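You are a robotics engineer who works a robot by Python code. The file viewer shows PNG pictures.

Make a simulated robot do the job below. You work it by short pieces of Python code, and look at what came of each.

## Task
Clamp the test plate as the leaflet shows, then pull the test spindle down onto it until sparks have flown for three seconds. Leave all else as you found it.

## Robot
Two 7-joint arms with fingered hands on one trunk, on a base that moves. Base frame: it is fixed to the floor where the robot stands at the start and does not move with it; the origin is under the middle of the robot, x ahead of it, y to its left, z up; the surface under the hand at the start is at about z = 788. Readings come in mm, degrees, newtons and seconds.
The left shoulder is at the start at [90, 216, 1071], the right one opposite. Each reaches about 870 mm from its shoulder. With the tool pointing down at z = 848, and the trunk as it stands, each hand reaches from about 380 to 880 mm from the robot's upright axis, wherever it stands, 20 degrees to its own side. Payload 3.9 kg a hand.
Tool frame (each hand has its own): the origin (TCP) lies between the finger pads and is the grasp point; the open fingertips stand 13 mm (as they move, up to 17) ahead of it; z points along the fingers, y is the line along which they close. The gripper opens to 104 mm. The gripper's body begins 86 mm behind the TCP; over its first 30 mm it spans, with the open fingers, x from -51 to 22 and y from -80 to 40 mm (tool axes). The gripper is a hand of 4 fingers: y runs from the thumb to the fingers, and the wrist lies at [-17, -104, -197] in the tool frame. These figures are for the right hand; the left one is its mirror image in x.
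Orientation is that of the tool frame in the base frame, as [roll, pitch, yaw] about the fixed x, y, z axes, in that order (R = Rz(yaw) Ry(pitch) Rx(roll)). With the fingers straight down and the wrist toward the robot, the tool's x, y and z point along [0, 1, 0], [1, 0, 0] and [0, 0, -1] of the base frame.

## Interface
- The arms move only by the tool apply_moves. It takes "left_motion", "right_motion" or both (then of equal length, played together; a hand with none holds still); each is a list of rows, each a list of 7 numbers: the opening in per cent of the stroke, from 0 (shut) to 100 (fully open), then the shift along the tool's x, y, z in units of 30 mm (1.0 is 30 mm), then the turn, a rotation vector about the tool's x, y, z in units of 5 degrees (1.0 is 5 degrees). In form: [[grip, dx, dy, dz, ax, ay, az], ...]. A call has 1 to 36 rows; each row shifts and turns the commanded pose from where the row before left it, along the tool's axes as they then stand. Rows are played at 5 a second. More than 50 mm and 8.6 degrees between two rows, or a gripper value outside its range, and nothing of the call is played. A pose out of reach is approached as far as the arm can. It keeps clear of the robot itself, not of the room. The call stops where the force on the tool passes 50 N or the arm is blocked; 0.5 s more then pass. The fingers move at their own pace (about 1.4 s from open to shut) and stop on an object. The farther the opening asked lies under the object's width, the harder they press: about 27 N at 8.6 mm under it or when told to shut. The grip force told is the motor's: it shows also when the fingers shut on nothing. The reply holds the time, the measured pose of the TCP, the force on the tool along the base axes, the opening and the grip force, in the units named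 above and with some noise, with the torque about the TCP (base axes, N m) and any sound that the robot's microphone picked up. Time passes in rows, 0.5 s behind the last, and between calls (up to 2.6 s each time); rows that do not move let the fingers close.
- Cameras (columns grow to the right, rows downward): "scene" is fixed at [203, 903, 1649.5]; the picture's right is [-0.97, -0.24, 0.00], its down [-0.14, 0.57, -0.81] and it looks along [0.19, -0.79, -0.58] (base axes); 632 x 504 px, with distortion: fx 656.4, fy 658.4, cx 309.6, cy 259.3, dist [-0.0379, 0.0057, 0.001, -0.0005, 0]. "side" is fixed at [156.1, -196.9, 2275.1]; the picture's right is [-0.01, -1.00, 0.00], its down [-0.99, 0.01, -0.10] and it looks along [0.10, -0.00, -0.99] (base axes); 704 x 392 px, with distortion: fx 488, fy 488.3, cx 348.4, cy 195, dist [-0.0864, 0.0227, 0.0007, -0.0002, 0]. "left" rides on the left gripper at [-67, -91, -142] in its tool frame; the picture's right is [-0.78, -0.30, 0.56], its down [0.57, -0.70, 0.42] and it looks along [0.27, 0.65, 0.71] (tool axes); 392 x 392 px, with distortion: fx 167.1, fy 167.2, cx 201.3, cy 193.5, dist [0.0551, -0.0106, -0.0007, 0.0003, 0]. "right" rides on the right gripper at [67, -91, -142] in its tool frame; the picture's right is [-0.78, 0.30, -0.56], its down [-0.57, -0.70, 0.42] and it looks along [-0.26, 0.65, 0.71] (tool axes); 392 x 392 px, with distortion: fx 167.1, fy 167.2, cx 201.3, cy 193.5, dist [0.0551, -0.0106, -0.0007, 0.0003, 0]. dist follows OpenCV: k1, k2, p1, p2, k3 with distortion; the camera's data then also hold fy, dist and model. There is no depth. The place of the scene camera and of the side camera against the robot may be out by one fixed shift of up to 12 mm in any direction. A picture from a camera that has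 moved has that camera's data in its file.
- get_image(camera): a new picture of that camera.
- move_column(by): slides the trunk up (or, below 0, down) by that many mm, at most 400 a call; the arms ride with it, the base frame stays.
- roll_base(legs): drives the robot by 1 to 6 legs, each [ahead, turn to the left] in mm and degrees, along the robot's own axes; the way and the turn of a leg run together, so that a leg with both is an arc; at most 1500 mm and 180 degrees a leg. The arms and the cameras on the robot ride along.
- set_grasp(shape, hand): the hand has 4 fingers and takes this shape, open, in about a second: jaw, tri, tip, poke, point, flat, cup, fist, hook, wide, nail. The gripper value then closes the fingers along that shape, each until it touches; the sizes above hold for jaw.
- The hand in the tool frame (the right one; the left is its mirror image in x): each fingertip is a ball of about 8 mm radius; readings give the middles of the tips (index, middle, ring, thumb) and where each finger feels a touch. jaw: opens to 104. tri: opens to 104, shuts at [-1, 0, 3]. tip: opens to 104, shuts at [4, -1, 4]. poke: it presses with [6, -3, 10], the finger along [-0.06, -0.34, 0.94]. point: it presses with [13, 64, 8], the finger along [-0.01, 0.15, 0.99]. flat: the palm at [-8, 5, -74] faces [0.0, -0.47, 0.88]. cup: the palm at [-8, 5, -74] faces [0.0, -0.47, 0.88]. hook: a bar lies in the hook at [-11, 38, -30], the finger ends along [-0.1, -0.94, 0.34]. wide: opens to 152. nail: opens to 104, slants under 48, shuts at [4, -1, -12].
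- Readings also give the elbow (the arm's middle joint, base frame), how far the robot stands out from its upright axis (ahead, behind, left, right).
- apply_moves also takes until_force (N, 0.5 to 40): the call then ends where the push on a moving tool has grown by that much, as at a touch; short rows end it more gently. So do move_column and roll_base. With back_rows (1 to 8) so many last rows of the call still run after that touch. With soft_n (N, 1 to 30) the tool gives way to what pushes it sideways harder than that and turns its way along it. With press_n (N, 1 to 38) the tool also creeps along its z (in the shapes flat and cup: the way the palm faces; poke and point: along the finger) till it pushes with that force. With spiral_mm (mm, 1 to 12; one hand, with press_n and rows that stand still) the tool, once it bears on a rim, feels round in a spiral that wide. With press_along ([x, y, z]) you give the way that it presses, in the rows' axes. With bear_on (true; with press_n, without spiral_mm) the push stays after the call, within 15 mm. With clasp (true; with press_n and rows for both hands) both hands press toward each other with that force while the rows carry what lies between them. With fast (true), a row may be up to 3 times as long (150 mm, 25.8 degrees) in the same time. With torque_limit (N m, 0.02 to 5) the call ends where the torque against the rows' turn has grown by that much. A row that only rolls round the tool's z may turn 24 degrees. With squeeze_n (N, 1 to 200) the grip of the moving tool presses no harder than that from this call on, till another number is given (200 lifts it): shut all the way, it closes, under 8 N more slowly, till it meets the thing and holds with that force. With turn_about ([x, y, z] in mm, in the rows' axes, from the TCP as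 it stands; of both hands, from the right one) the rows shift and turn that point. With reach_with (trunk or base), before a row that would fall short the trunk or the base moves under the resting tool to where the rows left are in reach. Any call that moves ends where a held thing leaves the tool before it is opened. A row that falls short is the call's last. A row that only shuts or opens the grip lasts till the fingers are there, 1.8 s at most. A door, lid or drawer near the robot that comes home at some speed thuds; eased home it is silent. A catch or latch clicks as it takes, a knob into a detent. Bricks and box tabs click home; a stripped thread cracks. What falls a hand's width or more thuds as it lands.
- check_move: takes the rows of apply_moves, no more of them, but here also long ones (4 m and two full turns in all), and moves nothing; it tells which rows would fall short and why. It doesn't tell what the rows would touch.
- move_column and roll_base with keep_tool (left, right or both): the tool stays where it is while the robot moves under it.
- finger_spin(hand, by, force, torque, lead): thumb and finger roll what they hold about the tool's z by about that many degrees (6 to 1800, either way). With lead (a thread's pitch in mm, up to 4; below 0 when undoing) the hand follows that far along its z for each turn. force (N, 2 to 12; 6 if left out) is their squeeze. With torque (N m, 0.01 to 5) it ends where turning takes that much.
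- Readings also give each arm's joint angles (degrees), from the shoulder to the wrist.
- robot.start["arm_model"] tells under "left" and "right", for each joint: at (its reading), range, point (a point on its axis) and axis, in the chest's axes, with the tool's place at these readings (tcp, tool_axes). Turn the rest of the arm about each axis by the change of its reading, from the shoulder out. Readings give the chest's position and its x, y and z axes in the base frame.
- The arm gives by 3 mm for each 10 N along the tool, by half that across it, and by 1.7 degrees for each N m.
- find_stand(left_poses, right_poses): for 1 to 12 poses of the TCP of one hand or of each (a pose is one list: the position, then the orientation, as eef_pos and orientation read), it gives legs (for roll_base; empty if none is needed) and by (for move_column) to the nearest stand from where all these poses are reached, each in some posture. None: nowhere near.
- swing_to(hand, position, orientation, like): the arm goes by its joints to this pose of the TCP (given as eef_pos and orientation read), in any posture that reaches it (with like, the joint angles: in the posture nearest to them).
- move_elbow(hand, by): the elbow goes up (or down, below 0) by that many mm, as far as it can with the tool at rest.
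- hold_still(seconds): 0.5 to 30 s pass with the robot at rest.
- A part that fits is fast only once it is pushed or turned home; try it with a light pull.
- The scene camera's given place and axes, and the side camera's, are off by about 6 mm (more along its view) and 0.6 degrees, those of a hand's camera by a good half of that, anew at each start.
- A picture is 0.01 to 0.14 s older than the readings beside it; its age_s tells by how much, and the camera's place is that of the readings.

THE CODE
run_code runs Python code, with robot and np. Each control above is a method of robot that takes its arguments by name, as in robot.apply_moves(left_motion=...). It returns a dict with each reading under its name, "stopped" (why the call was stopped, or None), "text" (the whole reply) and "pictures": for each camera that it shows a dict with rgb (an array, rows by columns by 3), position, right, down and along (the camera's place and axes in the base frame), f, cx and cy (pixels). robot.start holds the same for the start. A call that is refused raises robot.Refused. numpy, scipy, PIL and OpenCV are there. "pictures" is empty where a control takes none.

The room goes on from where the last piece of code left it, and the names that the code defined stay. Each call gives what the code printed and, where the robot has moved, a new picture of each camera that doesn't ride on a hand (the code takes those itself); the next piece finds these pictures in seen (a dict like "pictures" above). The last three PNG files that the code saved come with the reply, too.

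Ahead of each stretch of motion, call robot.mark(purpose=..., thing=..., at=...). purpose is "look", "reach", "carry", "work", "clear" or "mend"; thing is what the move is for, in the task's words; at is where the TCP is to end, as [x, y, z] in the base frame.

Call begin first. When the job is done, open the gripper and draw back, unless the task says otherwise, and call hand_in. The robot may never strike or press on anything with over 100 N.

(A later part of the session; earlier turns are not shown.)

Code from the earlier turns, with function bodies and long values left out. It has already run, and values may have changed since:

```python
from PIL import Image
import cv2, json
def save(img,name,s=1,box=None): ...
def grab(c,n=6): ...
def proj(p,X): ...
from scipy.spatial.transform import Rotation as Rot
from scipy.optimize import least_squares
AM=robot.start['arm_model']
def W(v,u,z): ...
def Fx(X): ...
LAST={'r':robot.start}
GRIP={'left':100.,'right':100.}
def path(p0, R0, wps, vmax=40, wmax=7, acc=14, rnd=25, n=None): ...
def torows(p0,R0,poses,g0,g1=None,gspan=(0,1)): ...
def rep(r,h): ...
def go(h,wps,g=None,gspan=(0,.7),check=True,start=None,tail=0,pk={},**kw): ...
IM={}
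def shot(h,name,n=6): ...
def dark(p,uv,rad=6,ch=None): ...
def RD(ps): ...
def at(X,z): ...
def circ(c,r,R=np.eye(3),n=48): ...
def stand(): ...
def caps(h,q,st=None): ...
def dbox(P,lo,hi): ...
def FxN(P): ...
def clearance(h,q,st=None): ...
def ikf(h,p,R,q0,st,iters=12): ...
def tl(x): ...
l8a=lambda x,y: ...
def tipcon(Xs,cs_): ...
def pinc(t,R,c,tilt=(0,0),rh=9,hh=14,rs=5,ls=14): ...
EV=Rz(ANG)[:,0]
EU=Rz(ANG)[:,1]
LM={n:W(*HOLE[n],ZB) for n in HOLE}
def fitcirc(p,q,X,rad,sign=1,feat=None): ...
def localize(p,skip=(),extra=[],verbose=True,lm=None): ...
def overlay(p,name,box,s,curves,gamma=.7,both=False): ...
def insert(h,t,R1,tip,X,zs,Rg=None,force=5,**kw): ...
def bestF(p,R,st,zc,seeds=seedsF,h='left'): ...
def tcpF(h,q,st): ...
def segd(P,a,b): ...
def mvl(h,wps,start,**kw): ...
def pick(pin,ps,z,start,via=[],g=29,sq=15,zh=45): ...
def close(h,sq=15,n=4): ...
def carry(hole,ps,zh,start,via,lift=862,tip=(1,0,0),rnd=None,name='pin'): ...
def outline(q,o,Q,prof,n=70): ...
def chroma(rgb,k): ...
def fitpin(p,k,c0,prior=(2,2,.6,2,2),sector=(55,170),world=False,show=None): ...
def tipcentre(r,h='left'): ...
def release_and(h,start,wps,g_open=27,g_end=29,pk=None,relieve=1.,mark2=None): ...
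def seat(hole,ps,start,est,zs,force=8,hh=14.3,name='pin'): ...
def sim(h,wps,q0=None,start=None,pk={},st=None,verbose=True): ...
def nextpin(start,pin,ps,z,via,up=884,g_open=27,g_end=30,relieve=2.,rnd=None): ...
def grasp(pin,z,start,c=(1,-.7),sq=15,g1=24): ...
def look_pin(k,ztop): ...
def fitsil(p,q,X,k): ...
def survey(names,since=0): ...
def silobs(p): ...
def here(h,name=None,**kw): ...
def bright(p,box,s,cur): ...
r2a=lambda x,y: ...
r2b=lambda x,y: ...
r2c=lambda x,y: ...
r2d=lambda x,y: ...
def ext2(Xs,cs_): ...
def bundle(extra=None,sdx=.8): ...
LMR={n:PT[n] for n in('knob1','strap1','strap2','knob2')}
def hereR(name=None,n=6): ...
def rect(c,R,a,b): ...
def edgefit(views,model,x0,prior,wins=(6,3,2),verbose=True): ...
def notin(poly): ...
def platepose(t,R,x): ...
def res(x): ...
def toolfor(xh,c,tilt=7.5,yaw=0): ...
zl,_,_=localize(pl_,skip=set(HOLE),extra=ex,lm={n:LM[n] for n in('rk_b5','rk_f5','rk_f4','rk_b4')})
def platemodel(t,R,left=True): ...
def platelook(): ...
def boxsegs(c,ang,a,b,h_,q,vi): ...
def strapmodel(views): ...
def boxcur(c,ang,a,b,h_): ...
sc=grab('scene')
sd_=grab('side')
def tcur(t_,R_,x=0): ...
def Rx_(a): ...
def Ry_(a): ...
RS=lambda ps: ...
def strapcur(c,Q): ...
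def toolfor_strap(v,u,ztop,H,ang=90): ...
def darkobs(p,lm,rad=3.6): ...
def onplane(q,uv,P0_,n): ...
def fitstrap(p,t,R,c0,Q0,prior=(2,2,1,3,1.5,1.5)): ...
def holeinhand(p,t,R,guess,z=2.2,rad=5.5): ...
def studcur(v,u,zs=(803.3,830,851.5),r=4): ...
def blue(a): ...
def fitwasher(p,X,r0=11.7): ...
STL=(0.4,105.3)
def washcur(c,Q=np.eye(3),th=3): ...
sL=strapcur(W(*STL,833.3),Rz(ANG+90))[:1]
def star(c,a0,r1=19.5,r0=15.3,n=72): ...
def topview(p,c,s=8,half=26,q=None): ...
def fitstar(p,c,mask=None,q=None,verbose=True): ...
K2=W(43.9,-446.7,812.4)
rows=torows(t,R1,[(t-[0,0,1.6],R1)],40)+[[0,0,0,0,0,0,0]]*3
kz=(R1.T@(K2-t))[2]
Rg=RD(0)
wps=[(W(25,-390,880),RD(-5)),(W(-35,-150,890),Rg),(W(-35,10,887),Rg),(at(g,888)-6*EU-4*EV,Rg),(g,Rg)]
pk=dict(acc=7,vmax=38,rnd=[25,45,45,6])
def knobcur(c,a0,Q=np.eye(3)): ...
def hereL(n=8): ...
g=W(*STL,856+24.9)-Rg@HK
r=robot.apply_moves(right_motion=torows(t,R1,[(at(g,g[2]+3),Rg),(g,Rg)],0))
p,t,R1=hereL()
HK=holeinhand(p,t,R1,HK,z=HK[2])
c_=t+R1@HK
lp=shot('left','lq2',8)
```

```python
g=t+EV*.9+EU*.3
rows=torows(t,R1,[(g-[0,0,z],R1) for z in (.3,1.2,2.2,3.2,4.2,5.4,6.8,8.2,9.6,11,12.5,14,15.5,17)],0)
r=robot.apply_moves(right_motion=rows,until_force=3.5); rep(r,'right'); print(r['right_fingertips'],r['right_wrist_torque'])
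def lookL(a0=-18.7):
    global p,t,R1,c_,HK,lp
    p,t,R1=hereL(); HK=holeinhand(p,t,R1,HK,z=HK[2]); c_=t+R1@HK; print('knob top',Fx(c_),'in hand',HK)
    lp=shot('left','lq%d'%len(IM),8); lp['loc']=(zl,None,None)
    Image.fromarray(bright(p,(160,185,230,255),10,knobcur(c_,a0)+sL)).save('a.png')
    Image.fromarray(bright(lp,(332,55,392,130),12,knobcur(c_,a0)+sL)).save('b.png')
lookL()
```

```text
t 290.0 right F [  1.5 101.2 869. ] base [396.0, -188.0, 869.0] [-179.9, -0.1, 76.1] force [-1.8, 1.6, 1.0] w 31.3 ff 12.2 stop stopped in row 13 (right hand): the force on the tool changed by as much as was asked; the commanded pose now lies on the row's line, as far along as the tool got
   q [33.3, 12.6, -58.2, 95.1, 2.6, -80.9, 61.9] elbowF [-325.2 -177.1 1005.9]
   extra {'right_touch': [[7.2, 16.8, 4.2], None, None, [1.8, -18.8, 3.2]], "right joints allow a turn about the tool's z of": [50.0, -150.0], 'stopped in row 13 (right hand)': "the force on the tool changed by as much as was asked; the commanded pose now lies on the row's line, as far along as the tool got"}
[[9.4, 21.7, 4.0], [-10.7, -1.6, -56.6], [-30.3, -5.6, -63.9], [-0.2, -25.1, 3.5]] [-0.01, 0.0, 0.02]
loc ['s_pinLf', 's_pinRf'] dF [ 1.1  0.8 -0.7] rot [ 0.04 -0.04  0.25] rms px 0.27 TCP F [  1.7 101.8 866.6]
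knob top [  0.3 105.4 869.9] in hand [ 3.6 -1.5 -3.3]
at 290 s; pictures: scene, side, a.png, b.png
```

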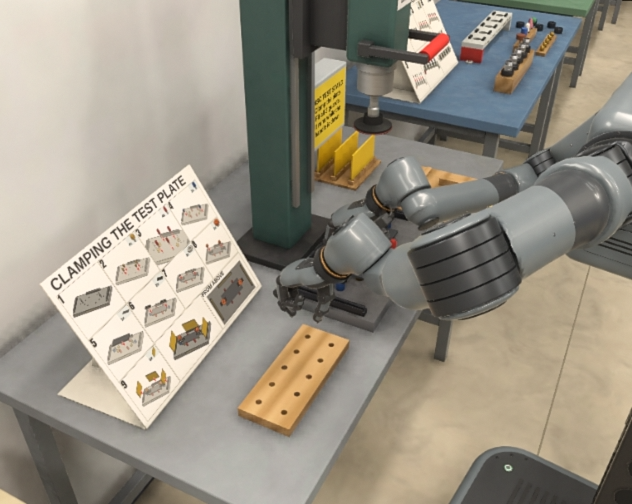

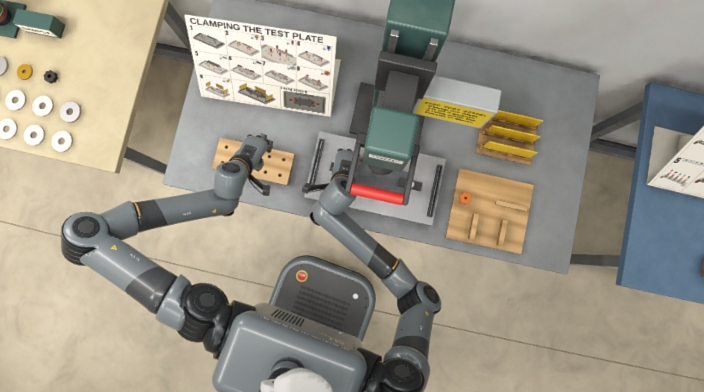

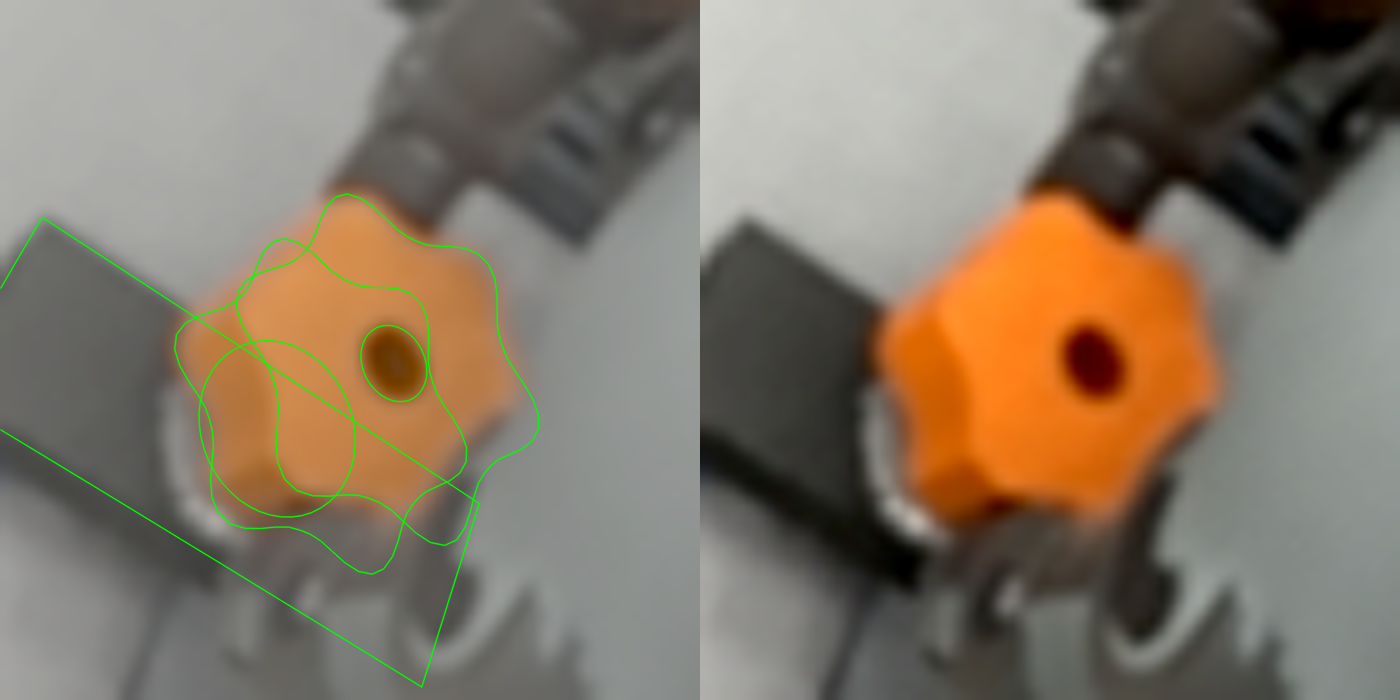

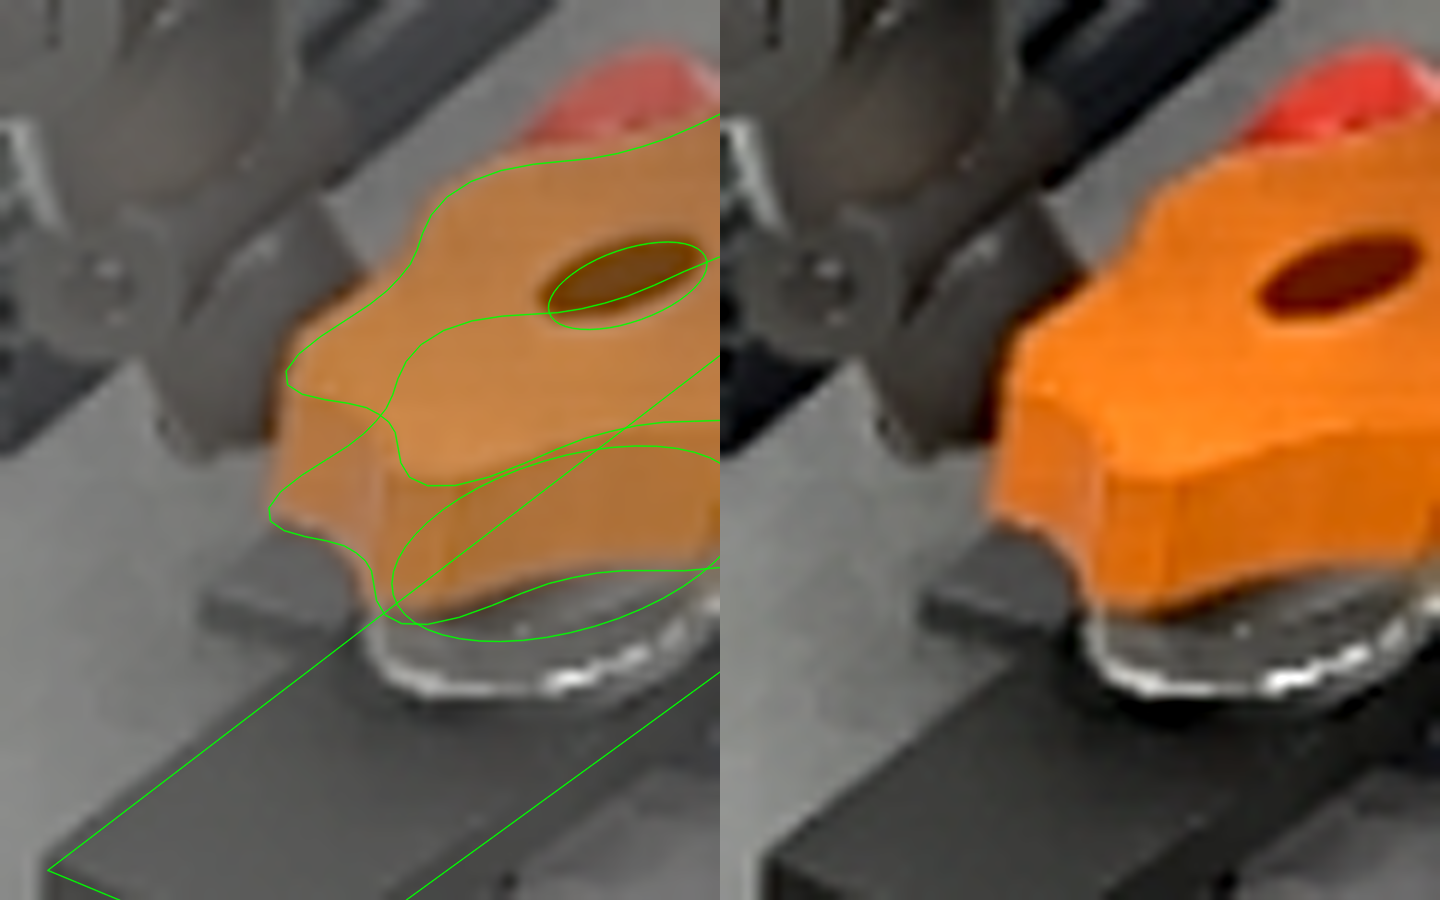

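```python
def knobz(lp,z0):
    uv=proj(zl,W(0.9,105.7,z0))[0]; g=lp['rgb'][...,0].astype(float)
    x0,y0=int(round(uv[0])),int(round(uv[1])); ys,xs=np.mgrid[y0-7:y0+8,x0-9:min(x0+10,392)]; w=g[ys,xs]
    orange=(lp['rgb'][ys,xs,0].astype(float)>1.5*lp['rgb'][ys,xs,2]); bg=np.percentile(w,70); m=np.clip((bg-w)/(bg-w[orange].min())-.35,0,.4)*orange
    c=np.array([(m*xs).sum(),(m*ys).sum()])/m.sum(); zs=np.arange(z0-10,z0+10,.02); d=proj(zl,np.array([W(0.9,105.7,z) for z in zs]))-c; i=np.argmin((d**2).sum(1))
    return round(zs[i],2),d[i].round(2)
print('z before',knobz(lp,870))
robot.mark(purpose='work',thing='first star knob (screw it down)',at=list(map(float,t-[0,0,7])))
r=robot.finger_spin(hand='right',by=360,force=6,torque=0.3,lead=1.25); rep(r,'right'); print(r['right_fingertips']); print(r['text'][-400:])
lookL(); print('z after',knobz(lp,869))
```

```text
z before (np.float64(871.08), array([-0.5, -0.1]))
t 331.9 right F [ -0.  106.2 859.6] base [395.7, -182.8, 859.6] [-179.4, 0.2, 76.1] force [-0.5, -0.1, -0.5] w 44.1 ff 0.1 stop None
   q [26.7, 4.8, -51.9, 91.7, -5.1, -80.3, 53.8] elbowF [-350.2 -141.2  983.3]
   extra {'left_mean force': [0.15, -0.07, -0.02], 'right_mean force': [0.34, 0.47, -0.35], 'the right forearm leant on something, up to 45 N': '', 'hardest press of base, trunk or arm so far': '51 N', 'fingers rolled': 360.0, 'strokes': 5}
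[[9.2, 27.9, 3.7], [-10.8, -4.1, -45.6], [-29.4, -6.9, -53.8], [0.8, -31.3, 1.7]]
 983.3]
the right forearm leant on something, up to 45 N
trunk travel left (down, up): [-689.0, 251.0]
robot x, y, heading: [-130.7, -64.8, -21.4]
stands out: [587.0, 243.0, 580.0, 291.0]
chest position: [-131.3, -63.4, 1237.4]
chest axes: [[0.9324, -0.3614, -0.0001], [0.3614, 0.9324, -0.0001], [0.0002, 0.0001, 1.0]]
hardest press of base, trunk or arm so far: 51 N
fingers rolled: 360.0
strokes: 5
loc ['s_pinLf', 's_pinRf'] dF [ 0.1  0.3 -1. ] rot [ 0.08 -0.05  0.27] rms px 0.34 TCP F [  0.3 107.  859.2]
knob top [  5.  102.5 862.5] in hand [-4.4  4.7 -3.3]
z after (np.float64(870.56), array([0.2, 0.1]))
at 332 s; hardest press of base, trunk or arm so far: 51 N; pictures: scene, side, a.png, b.png
```

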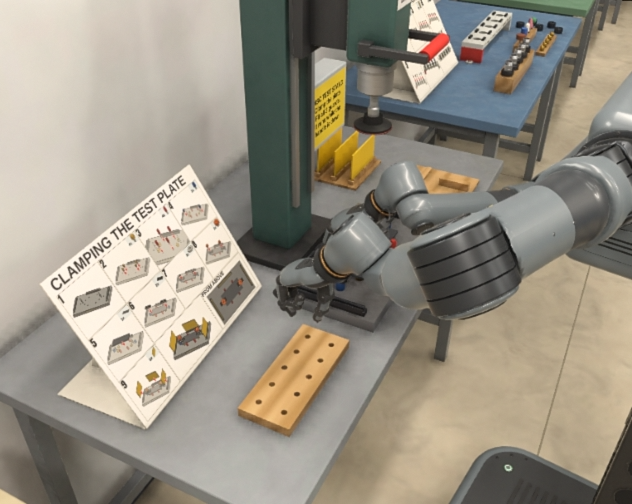

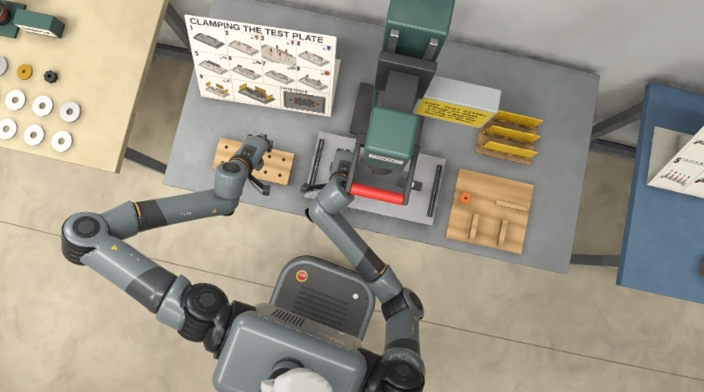

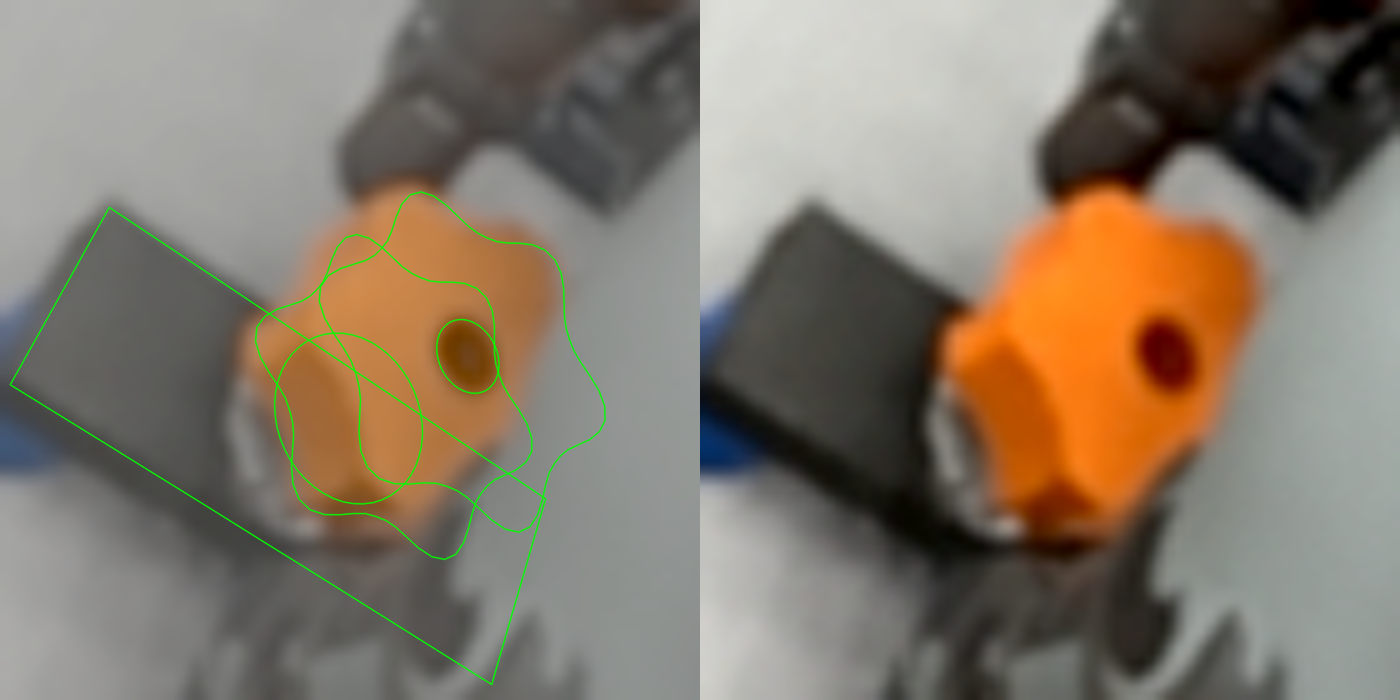

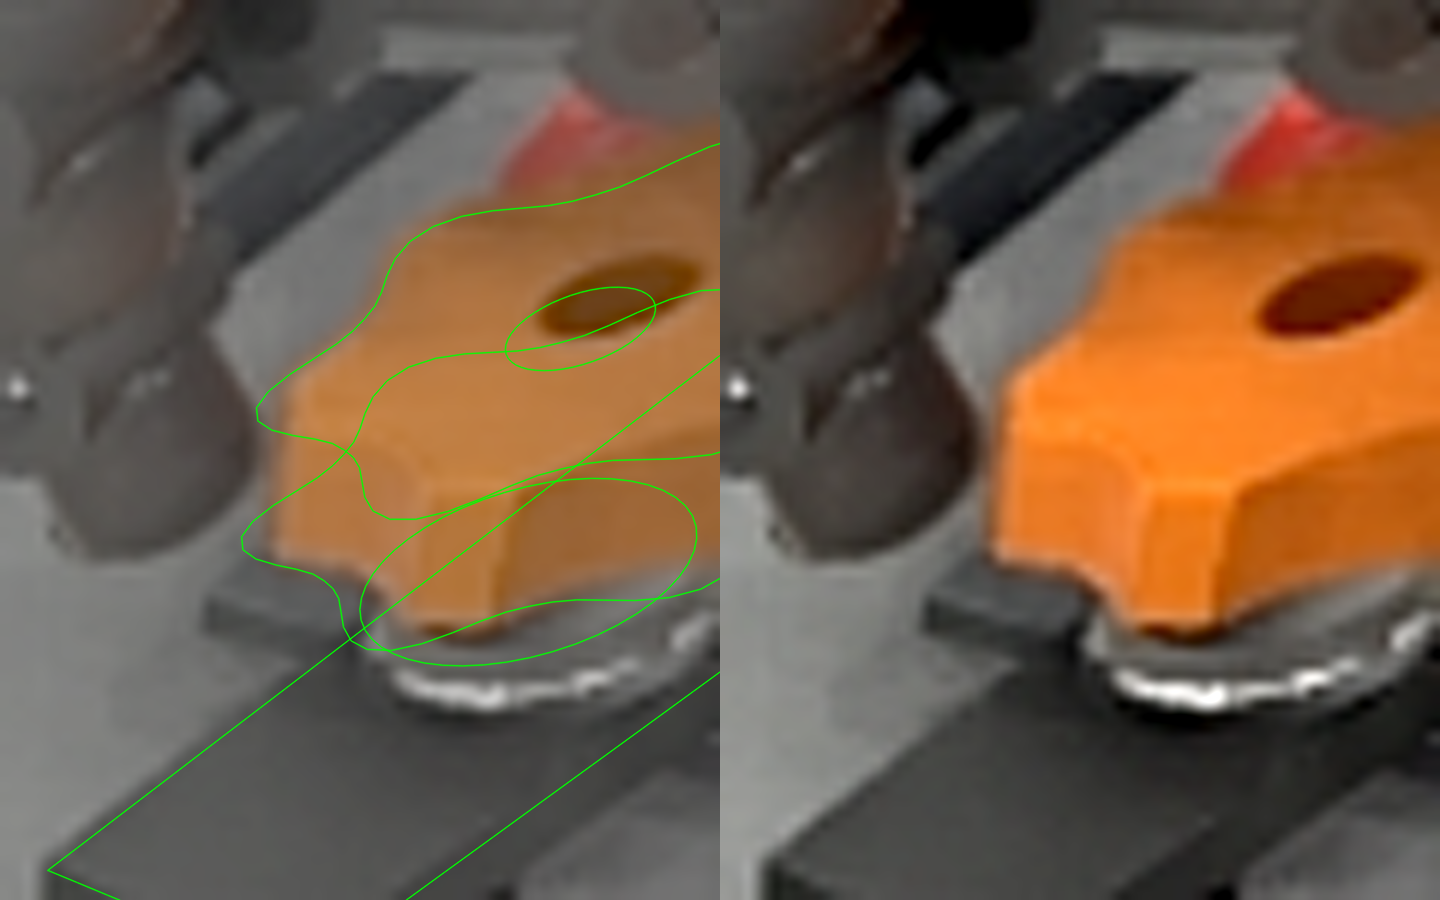

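```python
sc2=grab('scene'); sc2['h']='scene'; sd2=grab('side'); sd2['h']='side'
def diffim(a,b): 
    d=np.abs(a['rgb'].astype(int)-b['rgb'].astype(int)).max(2); return np.clip(d*4,0,255).astype(np.uint8)
A=np.hstack([sc2['rgb'],np.dstack([diffim(sc,sc2)]*3)]); Image.fromarray(A).save('a.png')
A=np.hstack([sd2['rgb'],np.dstack([diffim(sd_,sd2)]*3)]); Image.fromarray(A).save('b.png')
q0=np.array(LAST['r']['right_joint angles']); st=stand(); rg=np.array(AM['right']['range'])
ax=W(0.7,105.5,0)
for sgn,lim in((1,91),(-1,-91)):
    q=q0.copy()
    for ps in range(0,lim,sgn*6):
        R=RD(ps); P_=at(ax,866)-R@[4,-1,0]; q,e=ikf('right',P_,R,q,st)
        if ps%12==0: print(ps,clearance('right',q,st),'err %.1f'%e,q.round(),'margin %.0f'%np.minimum(q-rg[:,0],rg[:,1]-q).min())
print('left hand'); ql0=np.array(LAST['r']['left_joint angles']); rgl=np.array(AM['left']['range'])
qs_=sim('left',[(W(0,105,900),RD(-5)),(W(0,105,866),RD(0))])
for sgn,lim in((1,61),(-1,-181)):
    q=qs_.copy()
    for ps in range(0,lim,sgn*5):
        R=RD(ps); P_=at(ax,866)-R@[-4,-1,0]; q,e=ikf('left',P_,R,q,st)
        if ps%15==0: print(ps,clearance('left',q,st),'err %.1f'%e,q.round(),'margin %.0f'%np.minimum(q-rgl[:,0],rgl[:,1]-q).min())
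```

```text
0 (51, 'disc') err 0.0 [ 26.   6. -52.  93.  -5. -80.  53.] margin 29
12 (36, 'disc') err 0.0 [ 27.  10. -51.  96.   3. -75.  43.] margin 33
24 (22, 'disc') err 0.0 [ 29.  13. -51.  97.  13. -70.  31.] margin 36
36 (11, 'disc') err 0.0 [ 31.  17. -51.  98.  24. -66.  19.] margin 40
48 (8, 'disc') err 0.0 [ 35.  19. -51.  97.  36. -64.   6.] margin 42
60 (8, 'disc') err 0.0 [ 38.  21. -51.  94.  48. -63.  -8.] margin 44
72 (1, 'disc') err 0.0 [ 42.  21. -51.  90.  60. -64. -23.] margin 44
84 (-12, 'disc') err 0.0 [ 46.  21. -50.  85.  70. -67. -38.] margin 44
0 (51, 'disc') err 0.0 [ 26.   6. -52.  93.  -5. -80.  53.] margin 29
-12 (66, 'disc') err 0.0 [ 27.   2. -52.  89. -11. -86.  63.] margin 25
-24 (80, 'disc') err 0.0 [ 27.  -3. -51.  85. -16. -92.  73.] margin 20
-36 (92, 'disc') err 0.0 [ 29.  -7. -50.  79. -19. -97.  83.] margin 16
-48 (103, 'disc') err 0.0 [  31.  -12.  -48.   72.  -22. -102.   92.] margin 11
-60 (112, 'disc') err 0.0 [  34.  -16.  -45.   65.  -22. -107.  102.] margin 7
-72 (119, 'disc') err 0.0 [  38.  -20.  -41.   57.  -22. -111.  112.] margin 3
-84 (119, 'disc') err 9.1 [  44.  -22.  -38.   49.  -16. -114.  124.] margin 1
left hand
clear (77, 'disc') at [ -0. 105. 874.] end (79, 'disc') ikerr 0.0 min|q6| 44 maxdq 8 margin 12 [ 54.4  50.8 -84.7 115.   21.5 -74.2  99.1]
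0 (81, 'disc') err 0.0 [ 54.  52. -85. 115.  22. -74.  99.] margin 29
15 (63, 'disc') err 0.0 [ 53.  46. -82. 113.  23. -86. 110.] margin 29
30 (43, 'disc') err 0.0 [ 53.  40. -80. 109.  27. -97. 120.] margin 18
45 (24, 'disc') err 0.0 [  52.   35.  -77.  104.   31. -106.  130.] margin 9
60 (9, 'disc') err 0.0 [  52.   29.  -73.   98.   35. -114.  141.] margin 1
0 (81, 'disc') err 0.0 [ 54.  52. -85. 115.  22. -74.  99.] margin 29
-15 (97, 'disc') err 0.0 [ 55.  56. -86. 116.  22. -61.  87.] margin 28
-30 (111, 'disc') err 0.0 [ 57.  60. -88. 116.  25. -48.  73.] margin 28
-45 (123, 'disc') err 0.0 [ 62.  62. -92. 114.  34. -35.  57.] margin 30
-60 (129, 'disc') err 0.0 [  71.   62. -100.  112.   50.  -24.   36.] margin 32
-75 (126, 'col') err 0.0 [  87.   58. -114.  108.   89.  -14.   -3.] margin 33
-90 (96, 'disc') err 0.0 [ 79.  57. -98. 101. 115. -30. -43.] margin 43
-105 (81, 'disc') err 0.0 [ 73.  53. -89.  93. 121. -44. -63.] margin 43
-120 (69, 'disc') err 0.0 [ 71.  48. -84.  85. 124. -58. -78.] margin 40
-135 (54, 'disc') err 0.0 [ 71.  42. -81.  77. 123. -70. -91.] margin 41
-150 (37, 'disc') err 0.0 [  72.   37.  -80.   70.  122.  -80. -103.] margin 35
-165 (17, 'col') err 0.0 [  73.   31.  -81.   65.  119.  -89. -114.] margin 26
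-180 (-3, 'disc') err 0.0 [  75.   27.  -82.   62.  116.  -96. -126.] margin 19
at 332 s; hardest press of base, trunk or arm so far: 51 N; pictures: a.png, b.png
```

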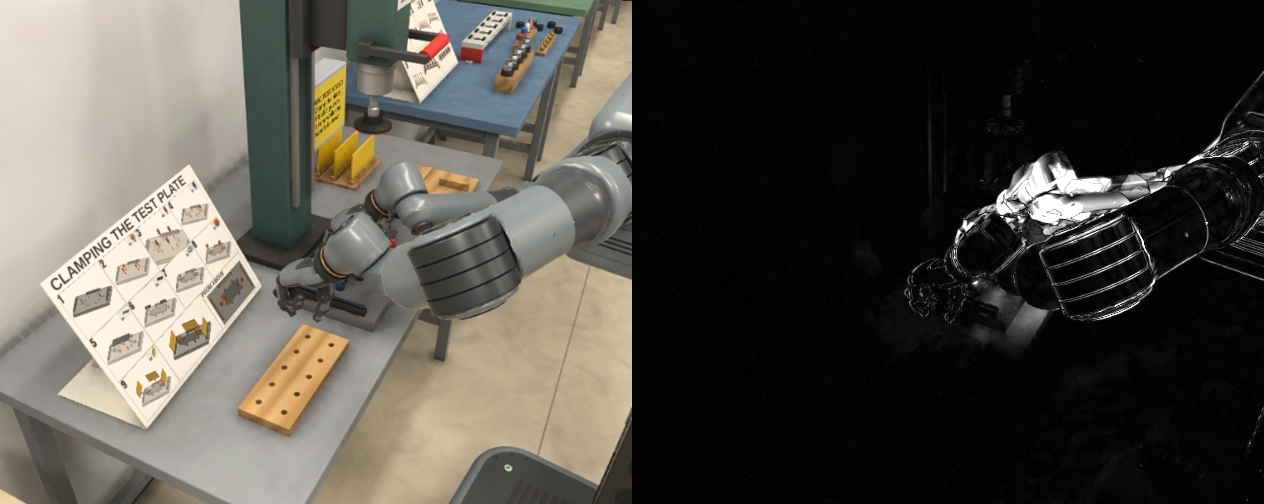

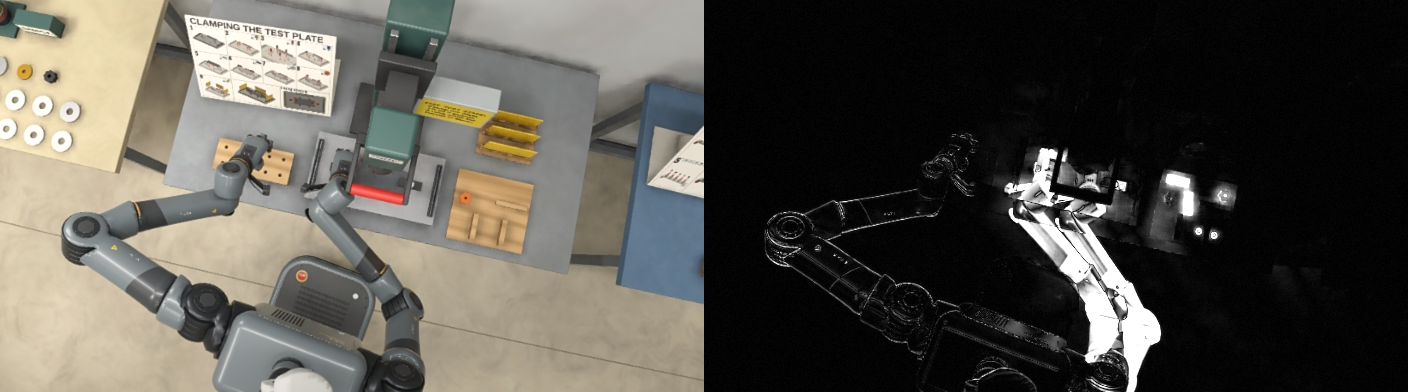

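```python
lqs=[k for k in IM if k.startswith('lq')]; print(lqs)
def regleft(ref,zref,new):
    """small pose change of the left camera from static patches with known 3D places"""
    obs=[]; g0=ref['rgb'].astype(np.float32).mean(2); g1=new['rgb'].astype(np.float32).mean(2)
    pts=[W(0,130.7,808)-9*EV+5*EU,W(78,190,812),W(-78,190,812),W(104,200,800),W(0,139,830)+12*EV]+[X for n,X in LM.items() if n.startswith('rk_')]
    for X in pts:
        uv=proj(zref,X)[0]; x0,y0=int(round(uv[0])),int(round(uv[1])); h=7
        if min(x0,y0)<h+3 or max(x0,y0)>391-h-3: continue
        T=g0[y0-h:y0+h+1,x0-h:x0+h+1]; ys,xs=np.mgrid[y0-h:y0+h+1,x0-h:x0+h+1].astype(np.float32)
        def f(x): 
            I=cv2.remap(g1,xs+np.float32(x[0]),ys+np.float32(x[1]),cv2.INTER_CUBIC); return ((I-I.mean())/I.std()-(T-T.mean())/T.std()).ravel()
        s=least_squares(f,[.1,.1],diff_step=None,x_scale=1,jac=lambda x:np.c_[(f(x+[.25,0])-f(x-[.25,0]))*2,(f(x+[0,.25])-f(x-[0,.25]))*2])
        if np.sqrt(np.mean(s.fun**2))<.3: obs.append((X,uv+s.x))
    def mk(x):
        Q=Rot.from_rotvec(np.radians(x[3:])).as_matrix(); z=dict(zref); z['position']=zref['position']+x[:3]
        for k in('right','down','along'): z[k]=Q@zref[k]
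        return z
    s=least_squares(lambda x:np.concatenate([(proj(mk(x),X)[0]-uv)/.08 for X,uv in obs]+[x/[1.5,1.5,1.5,.2,.2,.2]]),np.zeros(6),loss='soft_l1')
    print('reg n',len(obs),s.x.round(2),[(uv-proj(zref,X)[0]).round(2).tolist() for X,uv in obs[:5]]); return mk(s.x)
zl0=zl; LREF=IM[lqs[-2]]
zl=zl0; print('before',knobz(LREF,870))
zl=regleft(LREF,zl0,IM[lqs[-1]]); print('after',knobz(IM[lqs[-1]],869))
print(LAST['r']['left_eef_pos'],LAST['r']['left_orientation'])
```

```text
['lq', 'lq2', 'lq116', 'lq118']
before (np.float64(871.08), array([-0.5, -0.1]))
reg n 15 [ 0.5 -0.6  0.4  0.1  0.1  0. ] [[0.16, 0.43], [0.08, 0.29], [0.17, 0.56], [0.04, 0.15], [0.06, 0.41]]
after (np.float64(870.88), array([0.2, 0.1]))
[425.6, 39.6, 903.0] [179.9, -0.1, 71.5]
at 332 s; hardest press of base, trunk or arm so far: 51 N; pictures: none, as the robot has not moved
```

```python
KA=(0.7,105.5)
def knobpose(p,ax,z0):
    """height of the knob's top from its hole, on the known stud axis"""
    q=p['loc'][0]; best_=None
    g=p['rgb'].astype(float); 
    zs=np.arange(z0-6,z0+6,.5); uvs=proj(q,np.array([W(*ax,z) for z in zs])); val=cv2.remap(cv2.GaussianBlur(g[...,0].astype(np.float32),(0,0),1.5),uvs[None,:,0].astype(np.float32),uvs[None,:,1].astype(np.float32),cv2.INTER_LINEAR)[0]
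    uv=np.array(dark(p,uvs[val.argmin()],5.5,ch=0)); zs=np.arange(z0-10,z0+10,.02); d=proj(q,np.array([W(*ax,z) for z in zs]))-uv; i=np.argmin((d**2).sum(1))
    return zs[i],d[i]
def starphase(p,c):
    q=p['loc'][0]; a=np.radians(np.arange(0,360,3)); rs=np.arange(14.5,20.6,.5)
    P_=c+(rs[None,:,None]*(np.cos(a)[:,None,None]*EV+np.sin(a)[:,None,None]*EU)); uv=proj(q,P_.reshape(-1,3)).reshape(len(a),len(rs),2).astype(np.float32)
    S=cv2.remap(p['rgb'].astype(np.float32),uv[...,0],uv[...,1],cv2.INTER_LINEAR); o=np.clip(((S[...,0]-S[...,2])/(S[...,0]+1)-.3)/.35,0,1).mean(1)
    return a,o
kz_,d_=knobpose(p,KA,870); print(kz_,d_)
ph=fitstar(p,W(*KA,kz_))
Image.fromarray(np.hstack([topview(p,W(*KA,kz_),10),topview(lp,W(*KA,870.9),10,q=zl)])).save('a.png')
def strokes(n,ang=60,g_open=45,step=20):
    k=int(round(ang/step)); rows=[]
    for i in range(n):
        rows+=[[0,0,0,0,0,0,0]]+[[0,0,0,0,0,0,ang/k/5]]*k+[[g_open,0,0,0,0,0,0]]+[[g_open,0,0,0,0,0,-ang/k/5]]*k
    return rows
print(robot.check_move(right_motion=[[45,0,0,-.27,0,0,-1.6]]+strokes(1))['text'])
```

```text
868.779999999992 [0.  0.1]
star r 16.6 amp 1.6 lobe at -11.7 off [-0.8  1.3] n 33
every row is in reach
right fingertips at the last pose, as now bent (base frame): [[425.0, -177.0, 864.0], [391.0, -194.0, 914.0], [387.0, -212.0, 922.0], [365.0, -180.0, 867.0]]
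at 332 s; hardest press of base, trunk or arm so far: 51 N; pictures: scene, side, a.png
```

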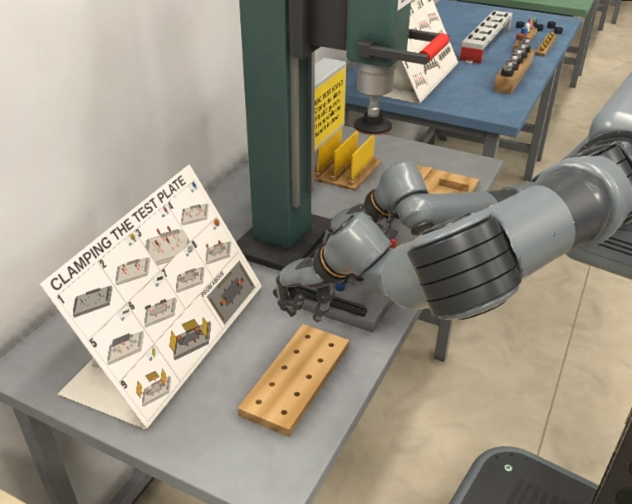

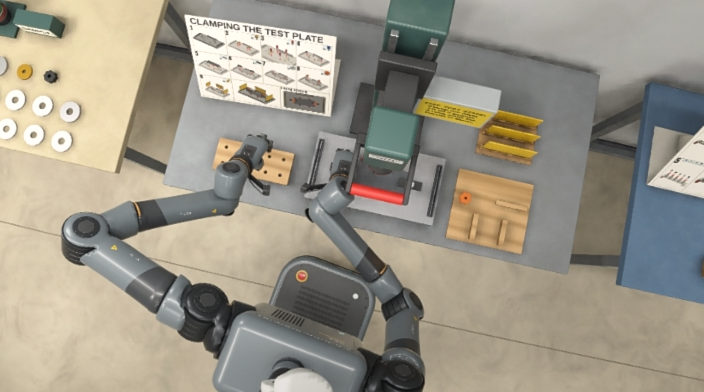

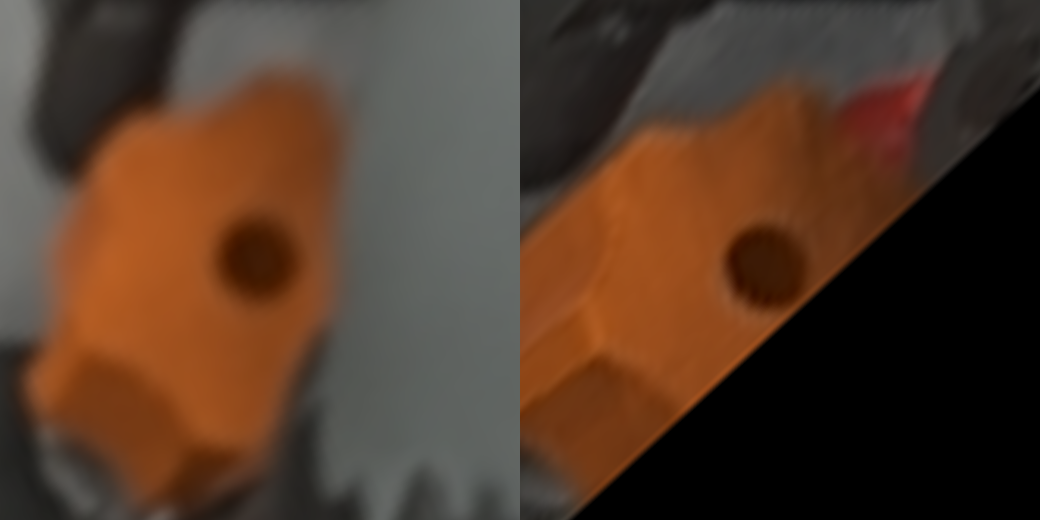

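```python
KP=np.array([4.1,-1.3,-3.5]); Rg=RD(7.7); g=W(*KA,869.3)-Rg@KP
robot.mark(purpose='work',thing='first star knob (screw it down)',at=list(map(float,g-[0,0,7])))
rows=torows(t,R1,path(t,R1,[(g,Rg)],n=3),44)+[[44,0,0,0,0,0,0]]+[[0,0,0,0,0,0,0]]*2
r=robot.apply_moves(right_motion=rows,squeeze_n=12); GRIP['right']=0; rep(r,'right'); print(r['right_fingertips'])
p,t,R1=hereL(); kz_,d_=knobpose(p,KA,869); print('knob z',kz_,d_,'in tool',R1.T@(W(*KA,kz_)-t))
KT=R1.T@(W(*KA,kz_)-t)
try:
    r=robot.apply_moves(right_motion=[[0,0,0,0,0,0,0]]+[[0,0,0,0,0,0,4]]*3,press_n=2,torque_limit=.25,turn_about=[float(KT[0]),float(KT[1]),0]); rep(r,'right'); print(r['right_fingertips'],r['right_wrist_torque'])
except robot.Refused as e: print('refused',e)
def lookK():
    global p,t,R1,lp,zl
    p,t,R1=hereL(); kz_,d_=knobpose(p,KA,KZ[0]); KZ[0]=kz_; print('knob z %.2f'%kz_,d_,'in tool',R1.T@(W(*KA,kz_)-t))
    lp=shot('left','lq%d'%len(IM),8); zl=regleft(LREF,zl0,lp); lp['loc']=(zl,None,None); print('left says',knobz(lp,kz_+1.5))
    Image.fromarray(np.hstack([overlay(p,None,(160,185,230,260),10,[circ(W(*KA,kz_),4.2)]+sL),overlay(lp,None,(332,60,392,135),10,[circ(W(*KA,kz_),4.2)]+sL)])).save('a.png')
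KZ=[869.]; lookK()
```

```text
t 334.3 right F [  3.  101.  866.9] base [397.4, -188.5, 866.9] [-179.8, 0.1, 83.8] force [0.7, -0.2, 0.4] w 32.8 ff 8.0 stop None
   q [31.4, 12.9, -55.9, 95.9, 4.5, -76.9, 52.6] elbowF [-331.7 -181.1 1000.1]
   extra {'left_mean force': [0.18, 0.14, 0.1], 'right_mean force': [0.25, 0.13, 0.08], 'right_touch': [[6.9, 16.8, 4.3], None, None, [1.7, -19.7, 3.7]], "right joints allow a turn about the tool's z of": [50.0, -140.0], 'hardest press of base, trunk or arm so far': '51 N'}
[[9.2, 22.2, 3.8], [-10.7, -4.2, -52.0], [-29.9, -6.8, -60.0], [-0.8, -24.8, 2.9]]
loc ['s_pinLf', 's_pinRf'] dF [-0.1  0.1 -0.8] rot [ 0.04 -0.03  0.34] rms px 0.37 TCP F [  2.9 101.6 864.8]
knob z 868.2199999999916 [-0.  -0.1] in tool [ 4.2 -1.7 -3.4]
t 335.6 right F [ -2.2 102.7 865.9] base [392.8, -185.7, 865.9] [179.7, -0.4, 23.9] force [0.1, -0.4, 3.3] w 32.1 ff 11.7 stop None
   q [33.4, -10.7, -50.0, 71.3, -17.6, -105.4, 98.4] elbowF [-327.4  -59.9 1007.6]
   extra {'right_touch': [[7.5, 17.4, 3.6], None, None, [1.9, -19.8, 2.8]], "right joints allow a turn about the tool's z of": [0.0, -200.0], 'hardest press of base, trunk or arm so far': '51 N'}
[[9.2, 22.2, 3.8], [-10.7, -2.0, -57.0], [-30.0, -3.2, -64.1], [-0.2, -24.4, 3.1]] [0.04, 0.02, -0.01]
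loc [] dF [0. 0. 0.] rot [0. 0. 0.] rms px 0.00 TCP F [ -2.2 100.4 864.9]
knob z 870.62 [-0.7 -1.2] in tool [ 5.4 -2.3 -5.7]
reg n 15 [0.9 0.1 0.  0.  0.1 0. ] [[1.07, -0.02], [0.34, -0.02], [0.96, 0.28], [0.35, -0.08], [0.77, -0.01]]
Traceback (most recent call last):
  File "code146", line 16, in <module>
    KZ=[869.]; lookK()
               ~~~~~^^
  File "code146", line 14, in lookK
    lp=shot('left','lq%d'%len(IM),8); zl=regleft(LREF,zl0,lp); lp['loc']=(zl,None,None); print('left says',knobz(lp,kz_+1.5))
                                                                                                           ~~~~~^^^^^^^^^^^^
  File "code142", line 5, in knobz
    orange=(lp['rgb'][ys,xs,0].astype(float)>1.5*lp['rgb'][ys,xs,2]); bg=np.percentile(w,70); m=np.clip((bg-w)/(bg-w[orange].min())-.35,0,.4)*orange
                                                                                                                   ~~~~~~~~~~~~~^^
ValueError: zero-size array to reduction operation minimum which has no identity
at 336 s; hardest press of base, trunk or arm so far: 51 N; pictures: scene, side
```

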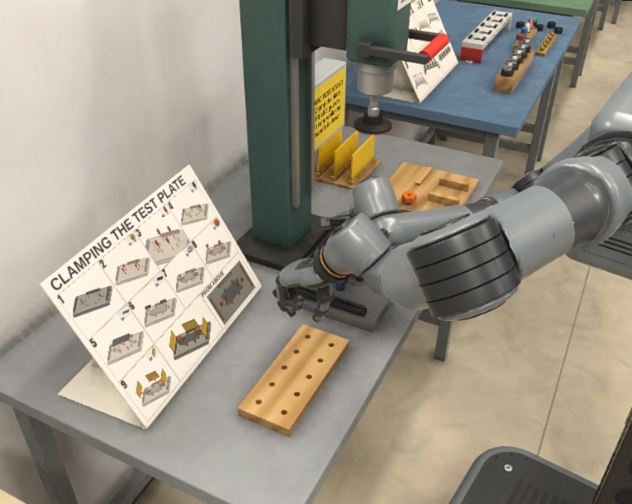

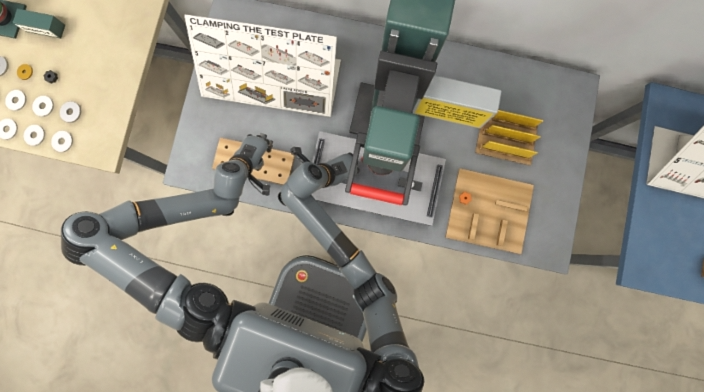

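```python
def gapLR(qr,ql=None):
    ql=np.array(LAST['r']['left_joint angles']) if ql is None else ql; o=[]
    for i,(a,b,ra) in enumerate(caps('right',np.array(qr))):
        for j,(c,d,rb) in enumerate(caps('left',ql)):
            A=a+np.linspace(0,1,15)[:,None]*(b-a); B=c+np.linspace(0,1,15)[:,None]*(d-c); o.append((round(np.linalg.norm(A[:,None]-B[None],axis=2).min()-ra-rb),i,j))
    return sorted(o)[:3]
q=np.array(LAST['r']['right_joint angles']); print(gapLR(q))
for ps in(-60,-72,-84,-90):
    R=RD(ps); q,e=ikf('right',W(*KA,866),R,q,stand()); print(ps,gapLR(q))
sd2=grab('side'); save(sd2,'a.png',8,(220,130,360,230)); save(shot('left','tmp',3),'b.png',2); save(p,'c.png',2.5)
```

```text
[(4, 3, 5), (9, 2, 5), (48, 4, 5)]
-60 [(-8, 3, 5), (-3, 2, 5), (43, 4, 5)]
-72 [(-12, 3, 5), (-6, 2, 5), (32, 3, 4)]
-84 [(-1, 3, 5), (5, 2, 5), (24, 3, 4)]
-90 [(12, 3, 5), (17, 2, 5), (30, 3, 4)]
at 336 s; hardest press of base, trunk or arm so far: 51 N; pictures: a.png, b.png, c.png
```

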